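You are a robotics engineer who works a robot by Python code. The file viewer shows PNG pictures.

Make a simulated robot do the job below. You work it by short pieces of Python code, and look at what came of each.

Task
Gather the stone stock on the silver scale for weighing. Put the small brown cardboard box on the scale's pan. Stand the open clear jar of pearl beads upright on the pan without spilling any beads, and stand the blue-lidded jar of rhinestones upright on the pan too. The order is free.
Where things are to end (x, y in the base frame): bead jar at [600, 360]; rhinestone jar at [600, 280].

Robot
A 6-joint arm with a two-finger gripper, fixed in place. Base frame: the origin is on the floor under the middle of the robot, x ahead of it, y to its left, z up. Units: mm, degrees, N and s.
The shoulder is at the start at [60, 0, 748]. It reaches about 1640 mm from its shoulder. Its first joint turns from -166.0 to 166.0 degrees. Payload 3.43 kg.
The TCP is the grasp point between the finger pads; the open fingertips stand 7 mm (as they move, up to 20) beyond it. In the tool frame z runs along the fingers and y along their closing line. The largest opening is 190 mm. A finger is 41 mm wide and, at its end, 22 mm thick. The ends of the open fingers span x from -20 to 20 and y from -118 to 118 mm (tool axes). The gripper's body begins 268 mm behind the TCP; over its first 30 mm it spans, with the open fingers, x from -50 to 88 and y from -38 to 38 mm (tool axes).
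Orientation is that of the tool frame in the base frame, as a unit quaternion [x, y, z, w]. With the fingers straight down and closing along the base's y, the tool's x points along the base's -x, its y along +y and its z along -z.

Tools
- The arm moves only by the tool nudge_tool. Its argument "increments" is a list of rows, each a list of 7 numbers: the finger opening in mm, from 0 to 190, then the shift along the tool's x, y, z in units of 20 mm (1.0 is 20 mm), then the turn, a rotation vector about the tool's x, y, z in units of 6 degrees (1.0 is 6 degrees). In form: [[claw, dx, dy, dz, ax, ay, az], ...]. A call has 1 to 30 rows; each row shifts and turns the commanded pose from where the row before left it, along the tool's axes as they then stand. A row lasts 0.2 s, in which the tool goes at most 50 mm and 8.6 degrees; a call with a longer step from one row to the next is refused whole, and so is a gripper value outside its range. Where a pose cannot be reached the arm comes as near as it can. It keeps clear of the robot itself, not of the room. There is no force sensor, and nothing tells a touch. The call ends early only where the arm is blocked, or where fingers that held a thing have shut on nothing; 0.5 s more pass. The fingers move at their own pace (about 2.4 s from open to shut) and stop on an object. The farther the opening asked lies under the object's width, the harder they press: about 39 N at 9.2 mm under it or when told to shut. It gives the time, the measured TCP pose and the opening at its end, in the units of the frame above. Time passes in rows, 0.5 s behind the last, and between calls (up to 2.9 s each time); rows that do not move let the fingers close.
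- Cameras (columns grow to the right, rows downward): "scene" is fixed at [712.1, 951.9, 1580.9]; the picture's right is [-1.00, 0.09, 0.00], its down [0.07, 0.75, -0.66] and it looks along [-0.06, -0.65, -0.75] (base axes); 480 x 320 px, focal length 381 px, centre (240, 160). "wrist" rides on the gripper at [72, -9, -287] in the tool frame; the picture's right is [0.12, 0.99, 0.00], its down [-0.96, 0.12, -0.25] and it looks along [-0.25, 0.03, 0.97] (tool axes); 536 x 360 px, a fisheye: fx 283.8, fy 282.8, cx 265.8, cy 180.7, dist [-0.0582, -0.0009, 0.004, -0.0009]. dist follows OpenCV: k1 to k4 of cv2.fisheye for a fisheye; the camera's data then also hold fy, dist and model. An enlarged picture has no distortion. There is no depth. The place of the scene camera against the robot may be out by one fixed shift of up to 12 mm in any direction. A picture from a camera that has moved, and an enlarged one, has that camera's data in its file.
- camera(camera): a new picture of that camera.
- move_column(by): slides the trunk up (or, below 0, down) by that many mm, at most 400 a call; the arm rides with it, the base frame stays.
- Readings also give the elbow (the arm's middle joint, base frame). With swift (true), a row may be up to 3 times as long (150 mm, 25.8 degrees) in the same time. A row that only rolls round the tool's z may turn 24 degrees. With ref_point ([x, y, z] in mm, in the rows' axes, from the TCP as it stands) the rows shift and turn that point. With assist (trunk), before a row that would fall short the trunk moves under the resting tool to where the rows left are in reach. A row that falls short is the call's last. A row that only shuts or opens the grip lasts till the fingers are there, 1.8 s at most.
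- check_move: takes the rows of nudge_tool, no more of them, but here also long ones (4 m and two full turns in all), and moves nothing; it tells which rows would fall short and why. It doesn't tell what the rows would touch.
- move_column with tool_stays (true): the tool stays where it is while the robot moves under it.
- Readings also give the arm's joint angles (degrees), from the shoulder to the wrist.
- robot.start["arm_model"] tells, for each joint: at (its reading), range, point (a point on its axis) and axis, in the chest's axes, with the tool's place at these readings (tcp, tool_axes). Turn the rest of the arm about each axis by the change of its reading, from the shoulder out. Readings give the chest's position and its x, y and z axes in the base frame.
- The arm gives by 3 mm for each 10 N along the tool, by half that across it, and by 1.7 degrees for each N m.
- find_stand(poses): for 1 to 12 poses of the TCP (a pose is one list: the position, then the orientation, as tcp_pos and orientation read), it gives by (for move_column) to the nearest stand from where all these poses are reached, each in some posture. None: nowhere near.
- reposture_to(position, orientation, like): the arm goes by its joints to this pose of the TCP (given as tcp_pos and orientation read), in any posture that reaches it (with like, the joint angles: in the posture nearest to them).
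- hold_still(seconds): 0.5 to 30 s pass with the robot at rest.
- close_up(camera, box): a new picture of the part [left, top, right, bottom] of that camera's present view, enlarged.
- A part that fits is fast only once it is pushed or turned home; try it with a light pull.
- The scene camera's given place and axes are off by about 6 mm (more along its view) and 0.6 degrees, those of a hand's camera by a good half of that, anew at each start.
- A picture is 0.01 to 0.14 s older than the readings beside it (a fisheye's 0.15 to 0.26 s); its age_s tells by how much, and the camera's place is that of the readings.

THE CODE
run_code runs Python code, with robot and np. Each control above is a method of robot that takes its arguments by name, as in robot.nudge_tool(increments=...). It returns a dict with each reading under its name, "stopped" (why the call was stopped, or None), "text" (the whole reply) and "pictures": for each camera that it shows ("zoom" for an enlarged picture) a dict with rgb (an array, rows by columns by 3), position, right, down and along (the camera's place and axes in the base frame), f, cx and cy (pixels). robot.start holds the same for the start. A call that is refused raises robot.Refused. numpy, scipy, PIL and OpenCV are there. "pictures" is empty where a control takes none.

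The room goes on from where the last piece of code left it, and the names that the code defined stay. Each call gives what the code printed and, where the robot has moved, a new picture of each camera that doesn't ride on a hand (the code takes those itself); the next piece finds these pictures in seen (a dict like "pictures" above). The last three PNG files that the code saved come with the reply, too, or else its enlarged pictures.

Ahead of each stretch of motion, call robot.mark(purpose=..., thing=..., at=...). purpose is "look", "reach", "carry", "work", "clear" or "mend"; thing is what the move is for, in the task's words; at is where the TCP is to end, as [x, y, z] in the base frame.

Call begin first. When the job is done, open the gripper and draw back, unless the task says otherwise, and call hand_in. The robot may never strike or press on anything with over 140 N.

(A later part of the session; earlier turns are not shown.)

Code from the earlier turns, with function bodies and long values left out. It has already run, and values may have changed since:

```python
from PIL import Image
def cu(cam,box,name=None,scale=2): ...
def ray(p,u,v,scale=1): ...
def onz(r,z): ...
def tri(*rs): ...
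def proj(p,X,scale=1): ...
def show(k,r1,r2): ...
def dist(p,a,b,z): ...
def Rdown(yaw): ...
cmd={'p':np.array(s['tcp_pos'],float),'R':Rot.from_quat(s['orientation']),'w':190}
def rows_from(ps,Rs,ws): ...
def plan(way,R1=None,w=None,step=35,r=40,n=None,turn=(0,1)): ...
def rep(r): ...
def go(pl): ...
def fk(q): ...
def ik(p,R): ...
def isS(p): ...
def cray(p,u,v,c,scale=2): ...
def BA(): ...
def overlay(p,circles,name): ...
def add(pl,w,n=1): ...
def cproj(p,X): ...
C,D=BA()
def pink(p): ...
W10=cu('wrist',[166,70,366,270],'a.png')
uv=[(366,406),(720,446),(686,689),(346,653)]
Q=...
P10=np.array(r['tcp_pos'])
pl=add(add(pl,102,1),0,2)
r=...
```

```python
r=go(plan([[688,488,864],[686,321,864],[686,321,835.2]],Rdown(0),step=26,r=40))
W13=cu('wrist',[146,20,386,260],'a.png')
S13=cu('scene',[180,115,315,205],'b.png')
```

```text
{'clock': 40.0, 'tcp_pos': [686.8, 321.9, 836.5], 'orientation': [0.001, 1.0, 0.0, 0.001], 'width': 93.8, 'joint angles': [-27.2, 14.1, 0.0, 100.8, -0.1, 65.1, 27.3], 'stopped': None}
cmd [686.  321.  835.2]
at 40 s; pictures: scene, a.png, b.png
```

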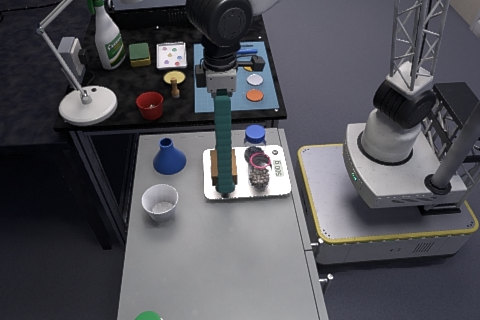

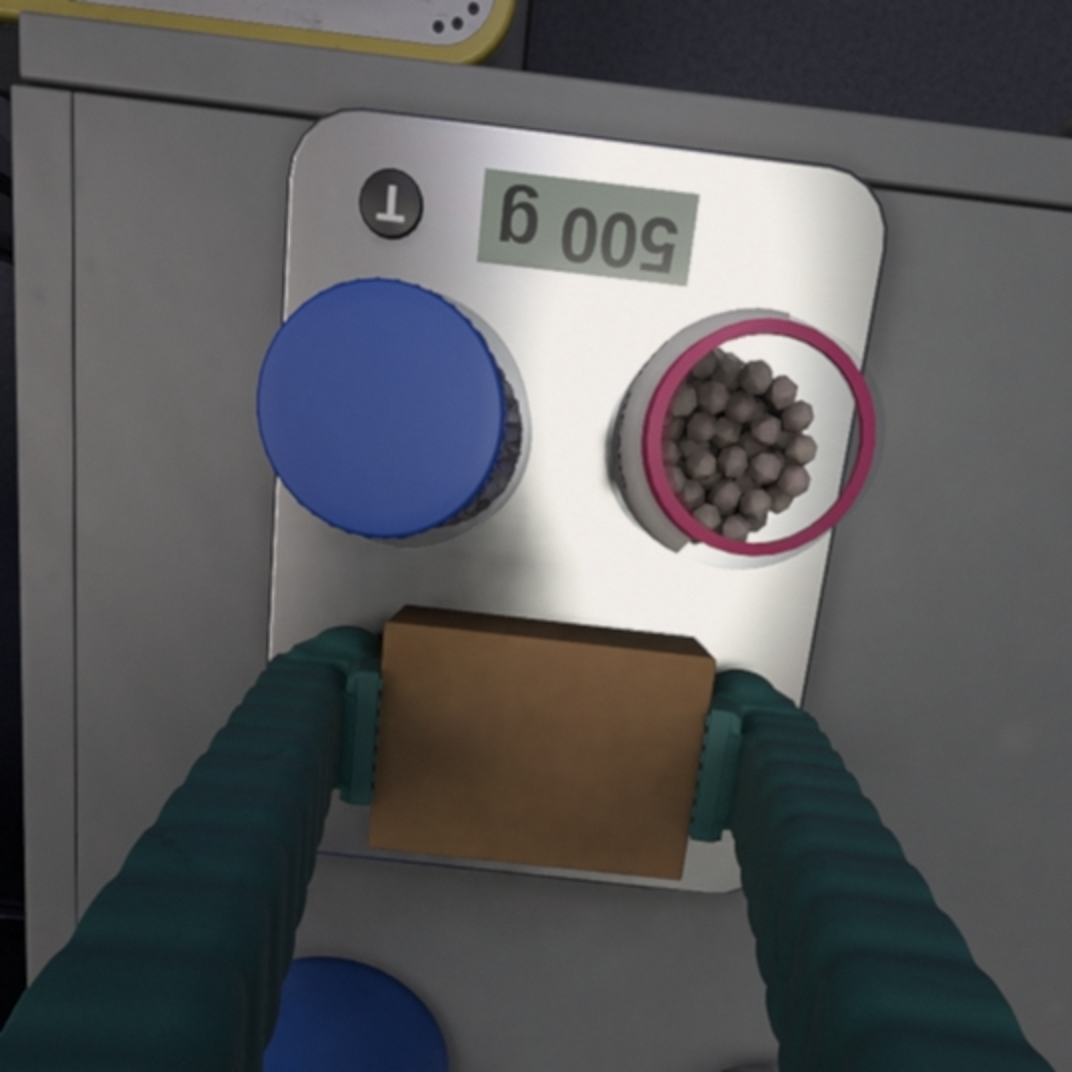

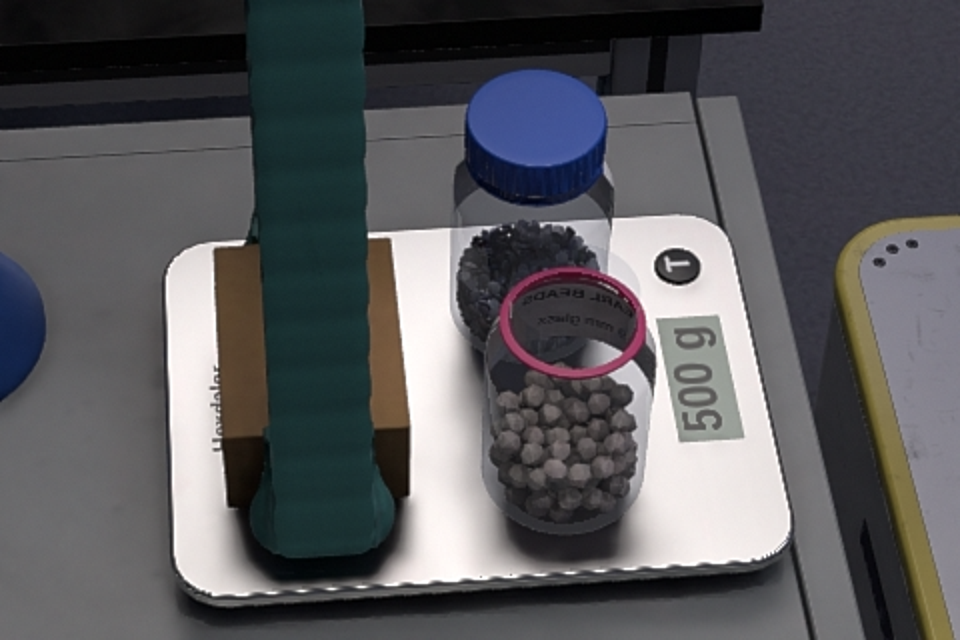

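```python
robot.mark(purpose='clear',thing='small brown cardboard box',at=[686,321,1030])
r=go(([cmd['p']],[cmd['R']],[125]))
assert r['width']>115
r=go(plan([[686,321,1030]],step=40))
W14=cu('wrist',[176,50,356,230],'a.png')
S14=cu('scene',[180,115,315,205],'b.png')
W15=robot.camera(camera='wrist')['pictures']['wrist']
Image.fromarray(W15['rgb']).resize((1072,720),Image.LANCZOS).save('c.png')
print('rhinestone',tri(cray(W13,381,408,C),cray(S14,536,119,C)), onz(ray(W13,381,408,2),913))
print('bead',tri(cray(W13,763,437,C),cray(S14,573,322,C)), onz(ray(W13,763,437,2),894))
```

```text
{'clock': 41.0, 'tcp_pos': [686.7, 323.2, 833.8], 'orientation': [0.0, 1.0, 0.0, 0.001], 'width': 124.6, 'joint angles': [-27.2, 14.1, 0.0, 100.8, -0.1, 65.0, 27.3], 'stopped': None}
cmd [686.  321.  835.2]
{'clock': 43.0, 'tcp_pos': [685.6, 323.0, 1029.2], 'orientation': [0.0, 1.0, 0.0, 0.002], 'width': 124.6, 'joint angles': [-27.2, 11.5, 0.0, 82.4, -0.1, 85.9, 27.2], 'stopped': None}
cmd [ 686.  321. 1030.]
rhinestone (array([603.8, 280.5, 909.3]), [1.4, 1.4]) [603.1 281.3 913. ]
bead (array([599.7, 360.8, 892.4]), [1.3, 1.3]) [598.3 362.2 894. ]
at 43 s; pictures: scene, a.png, b.png, c.png
```

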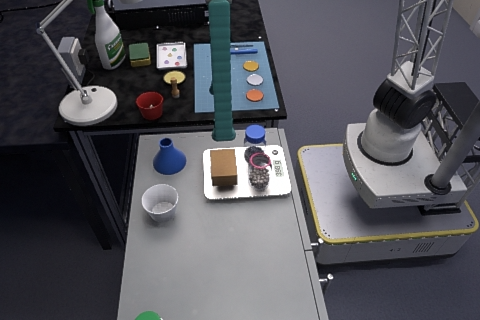

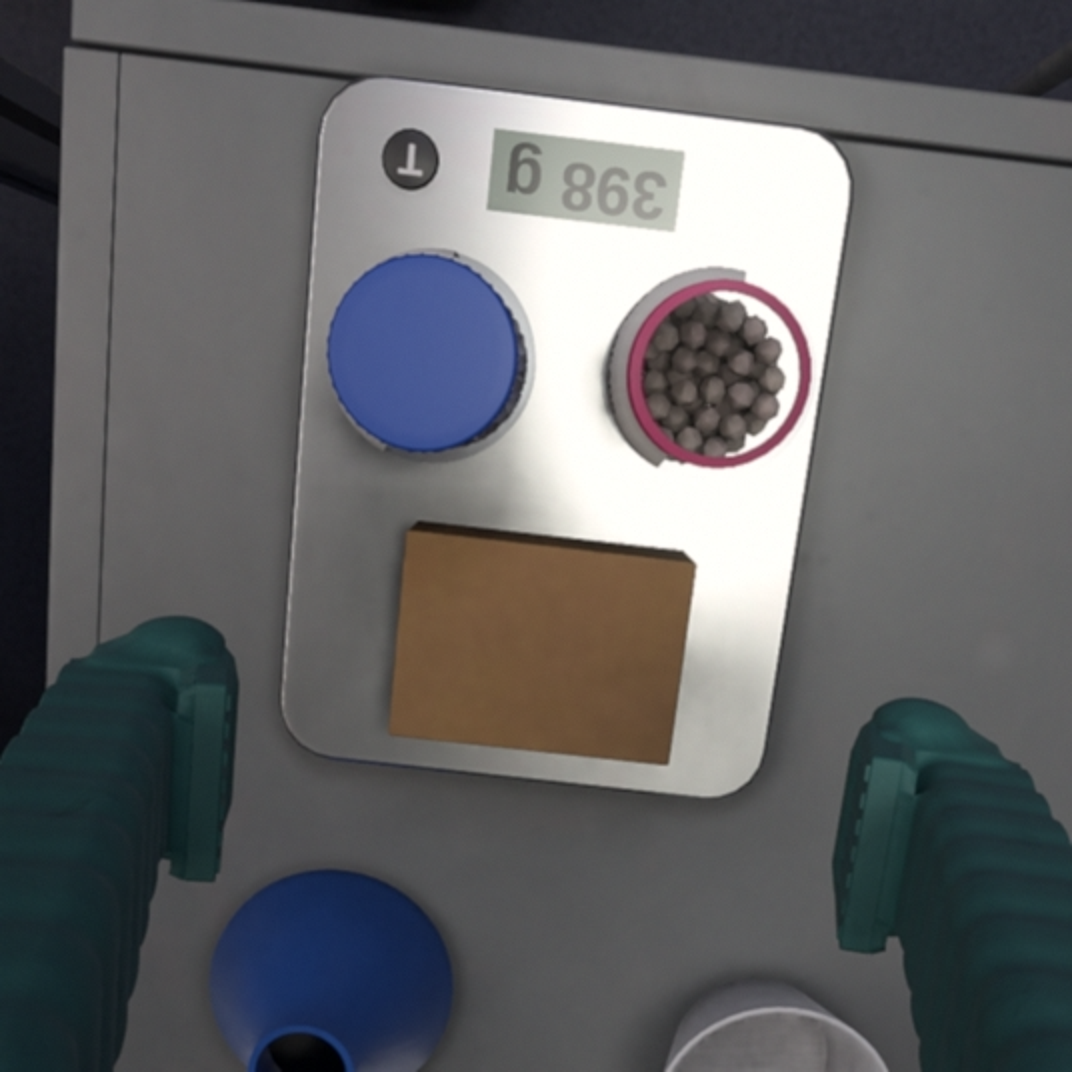

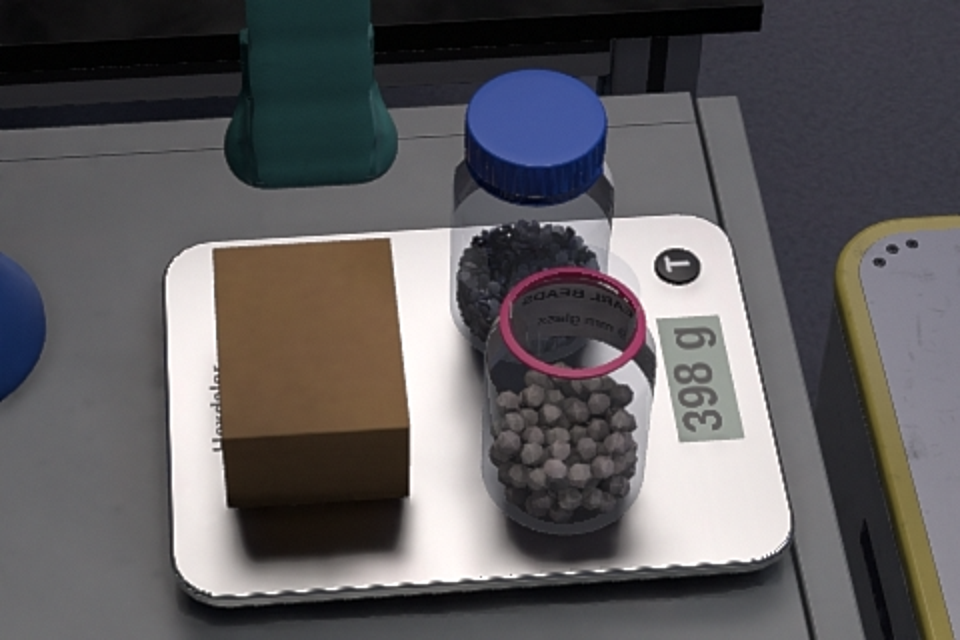

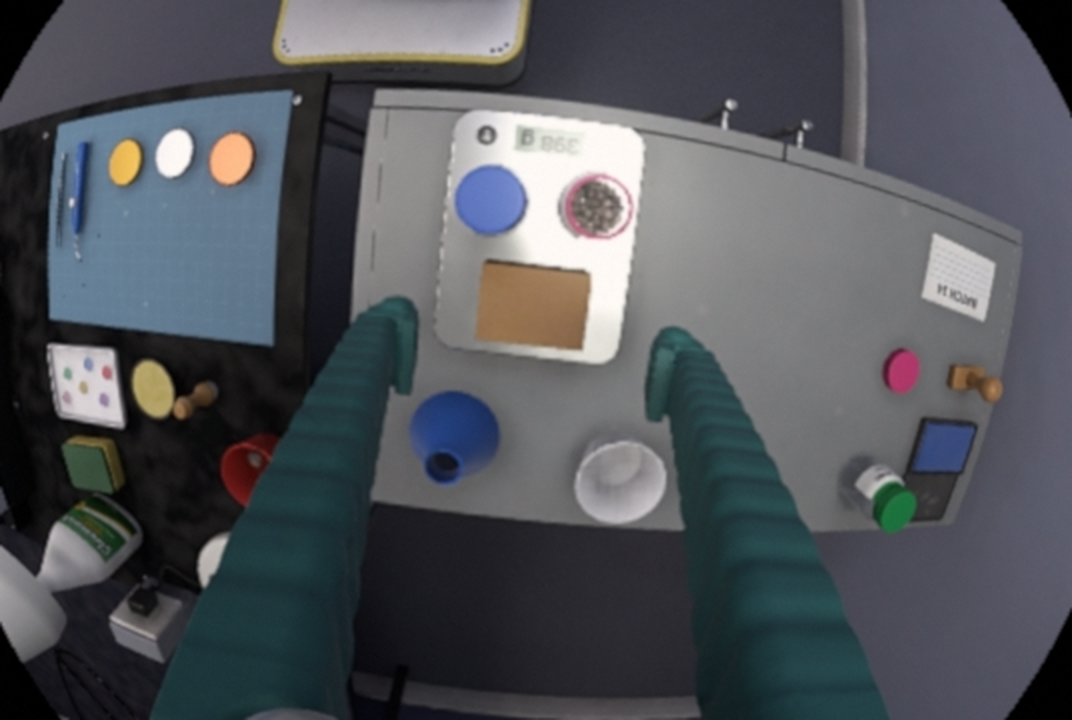

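Request:
hand_in()

```text
Handed in.
```

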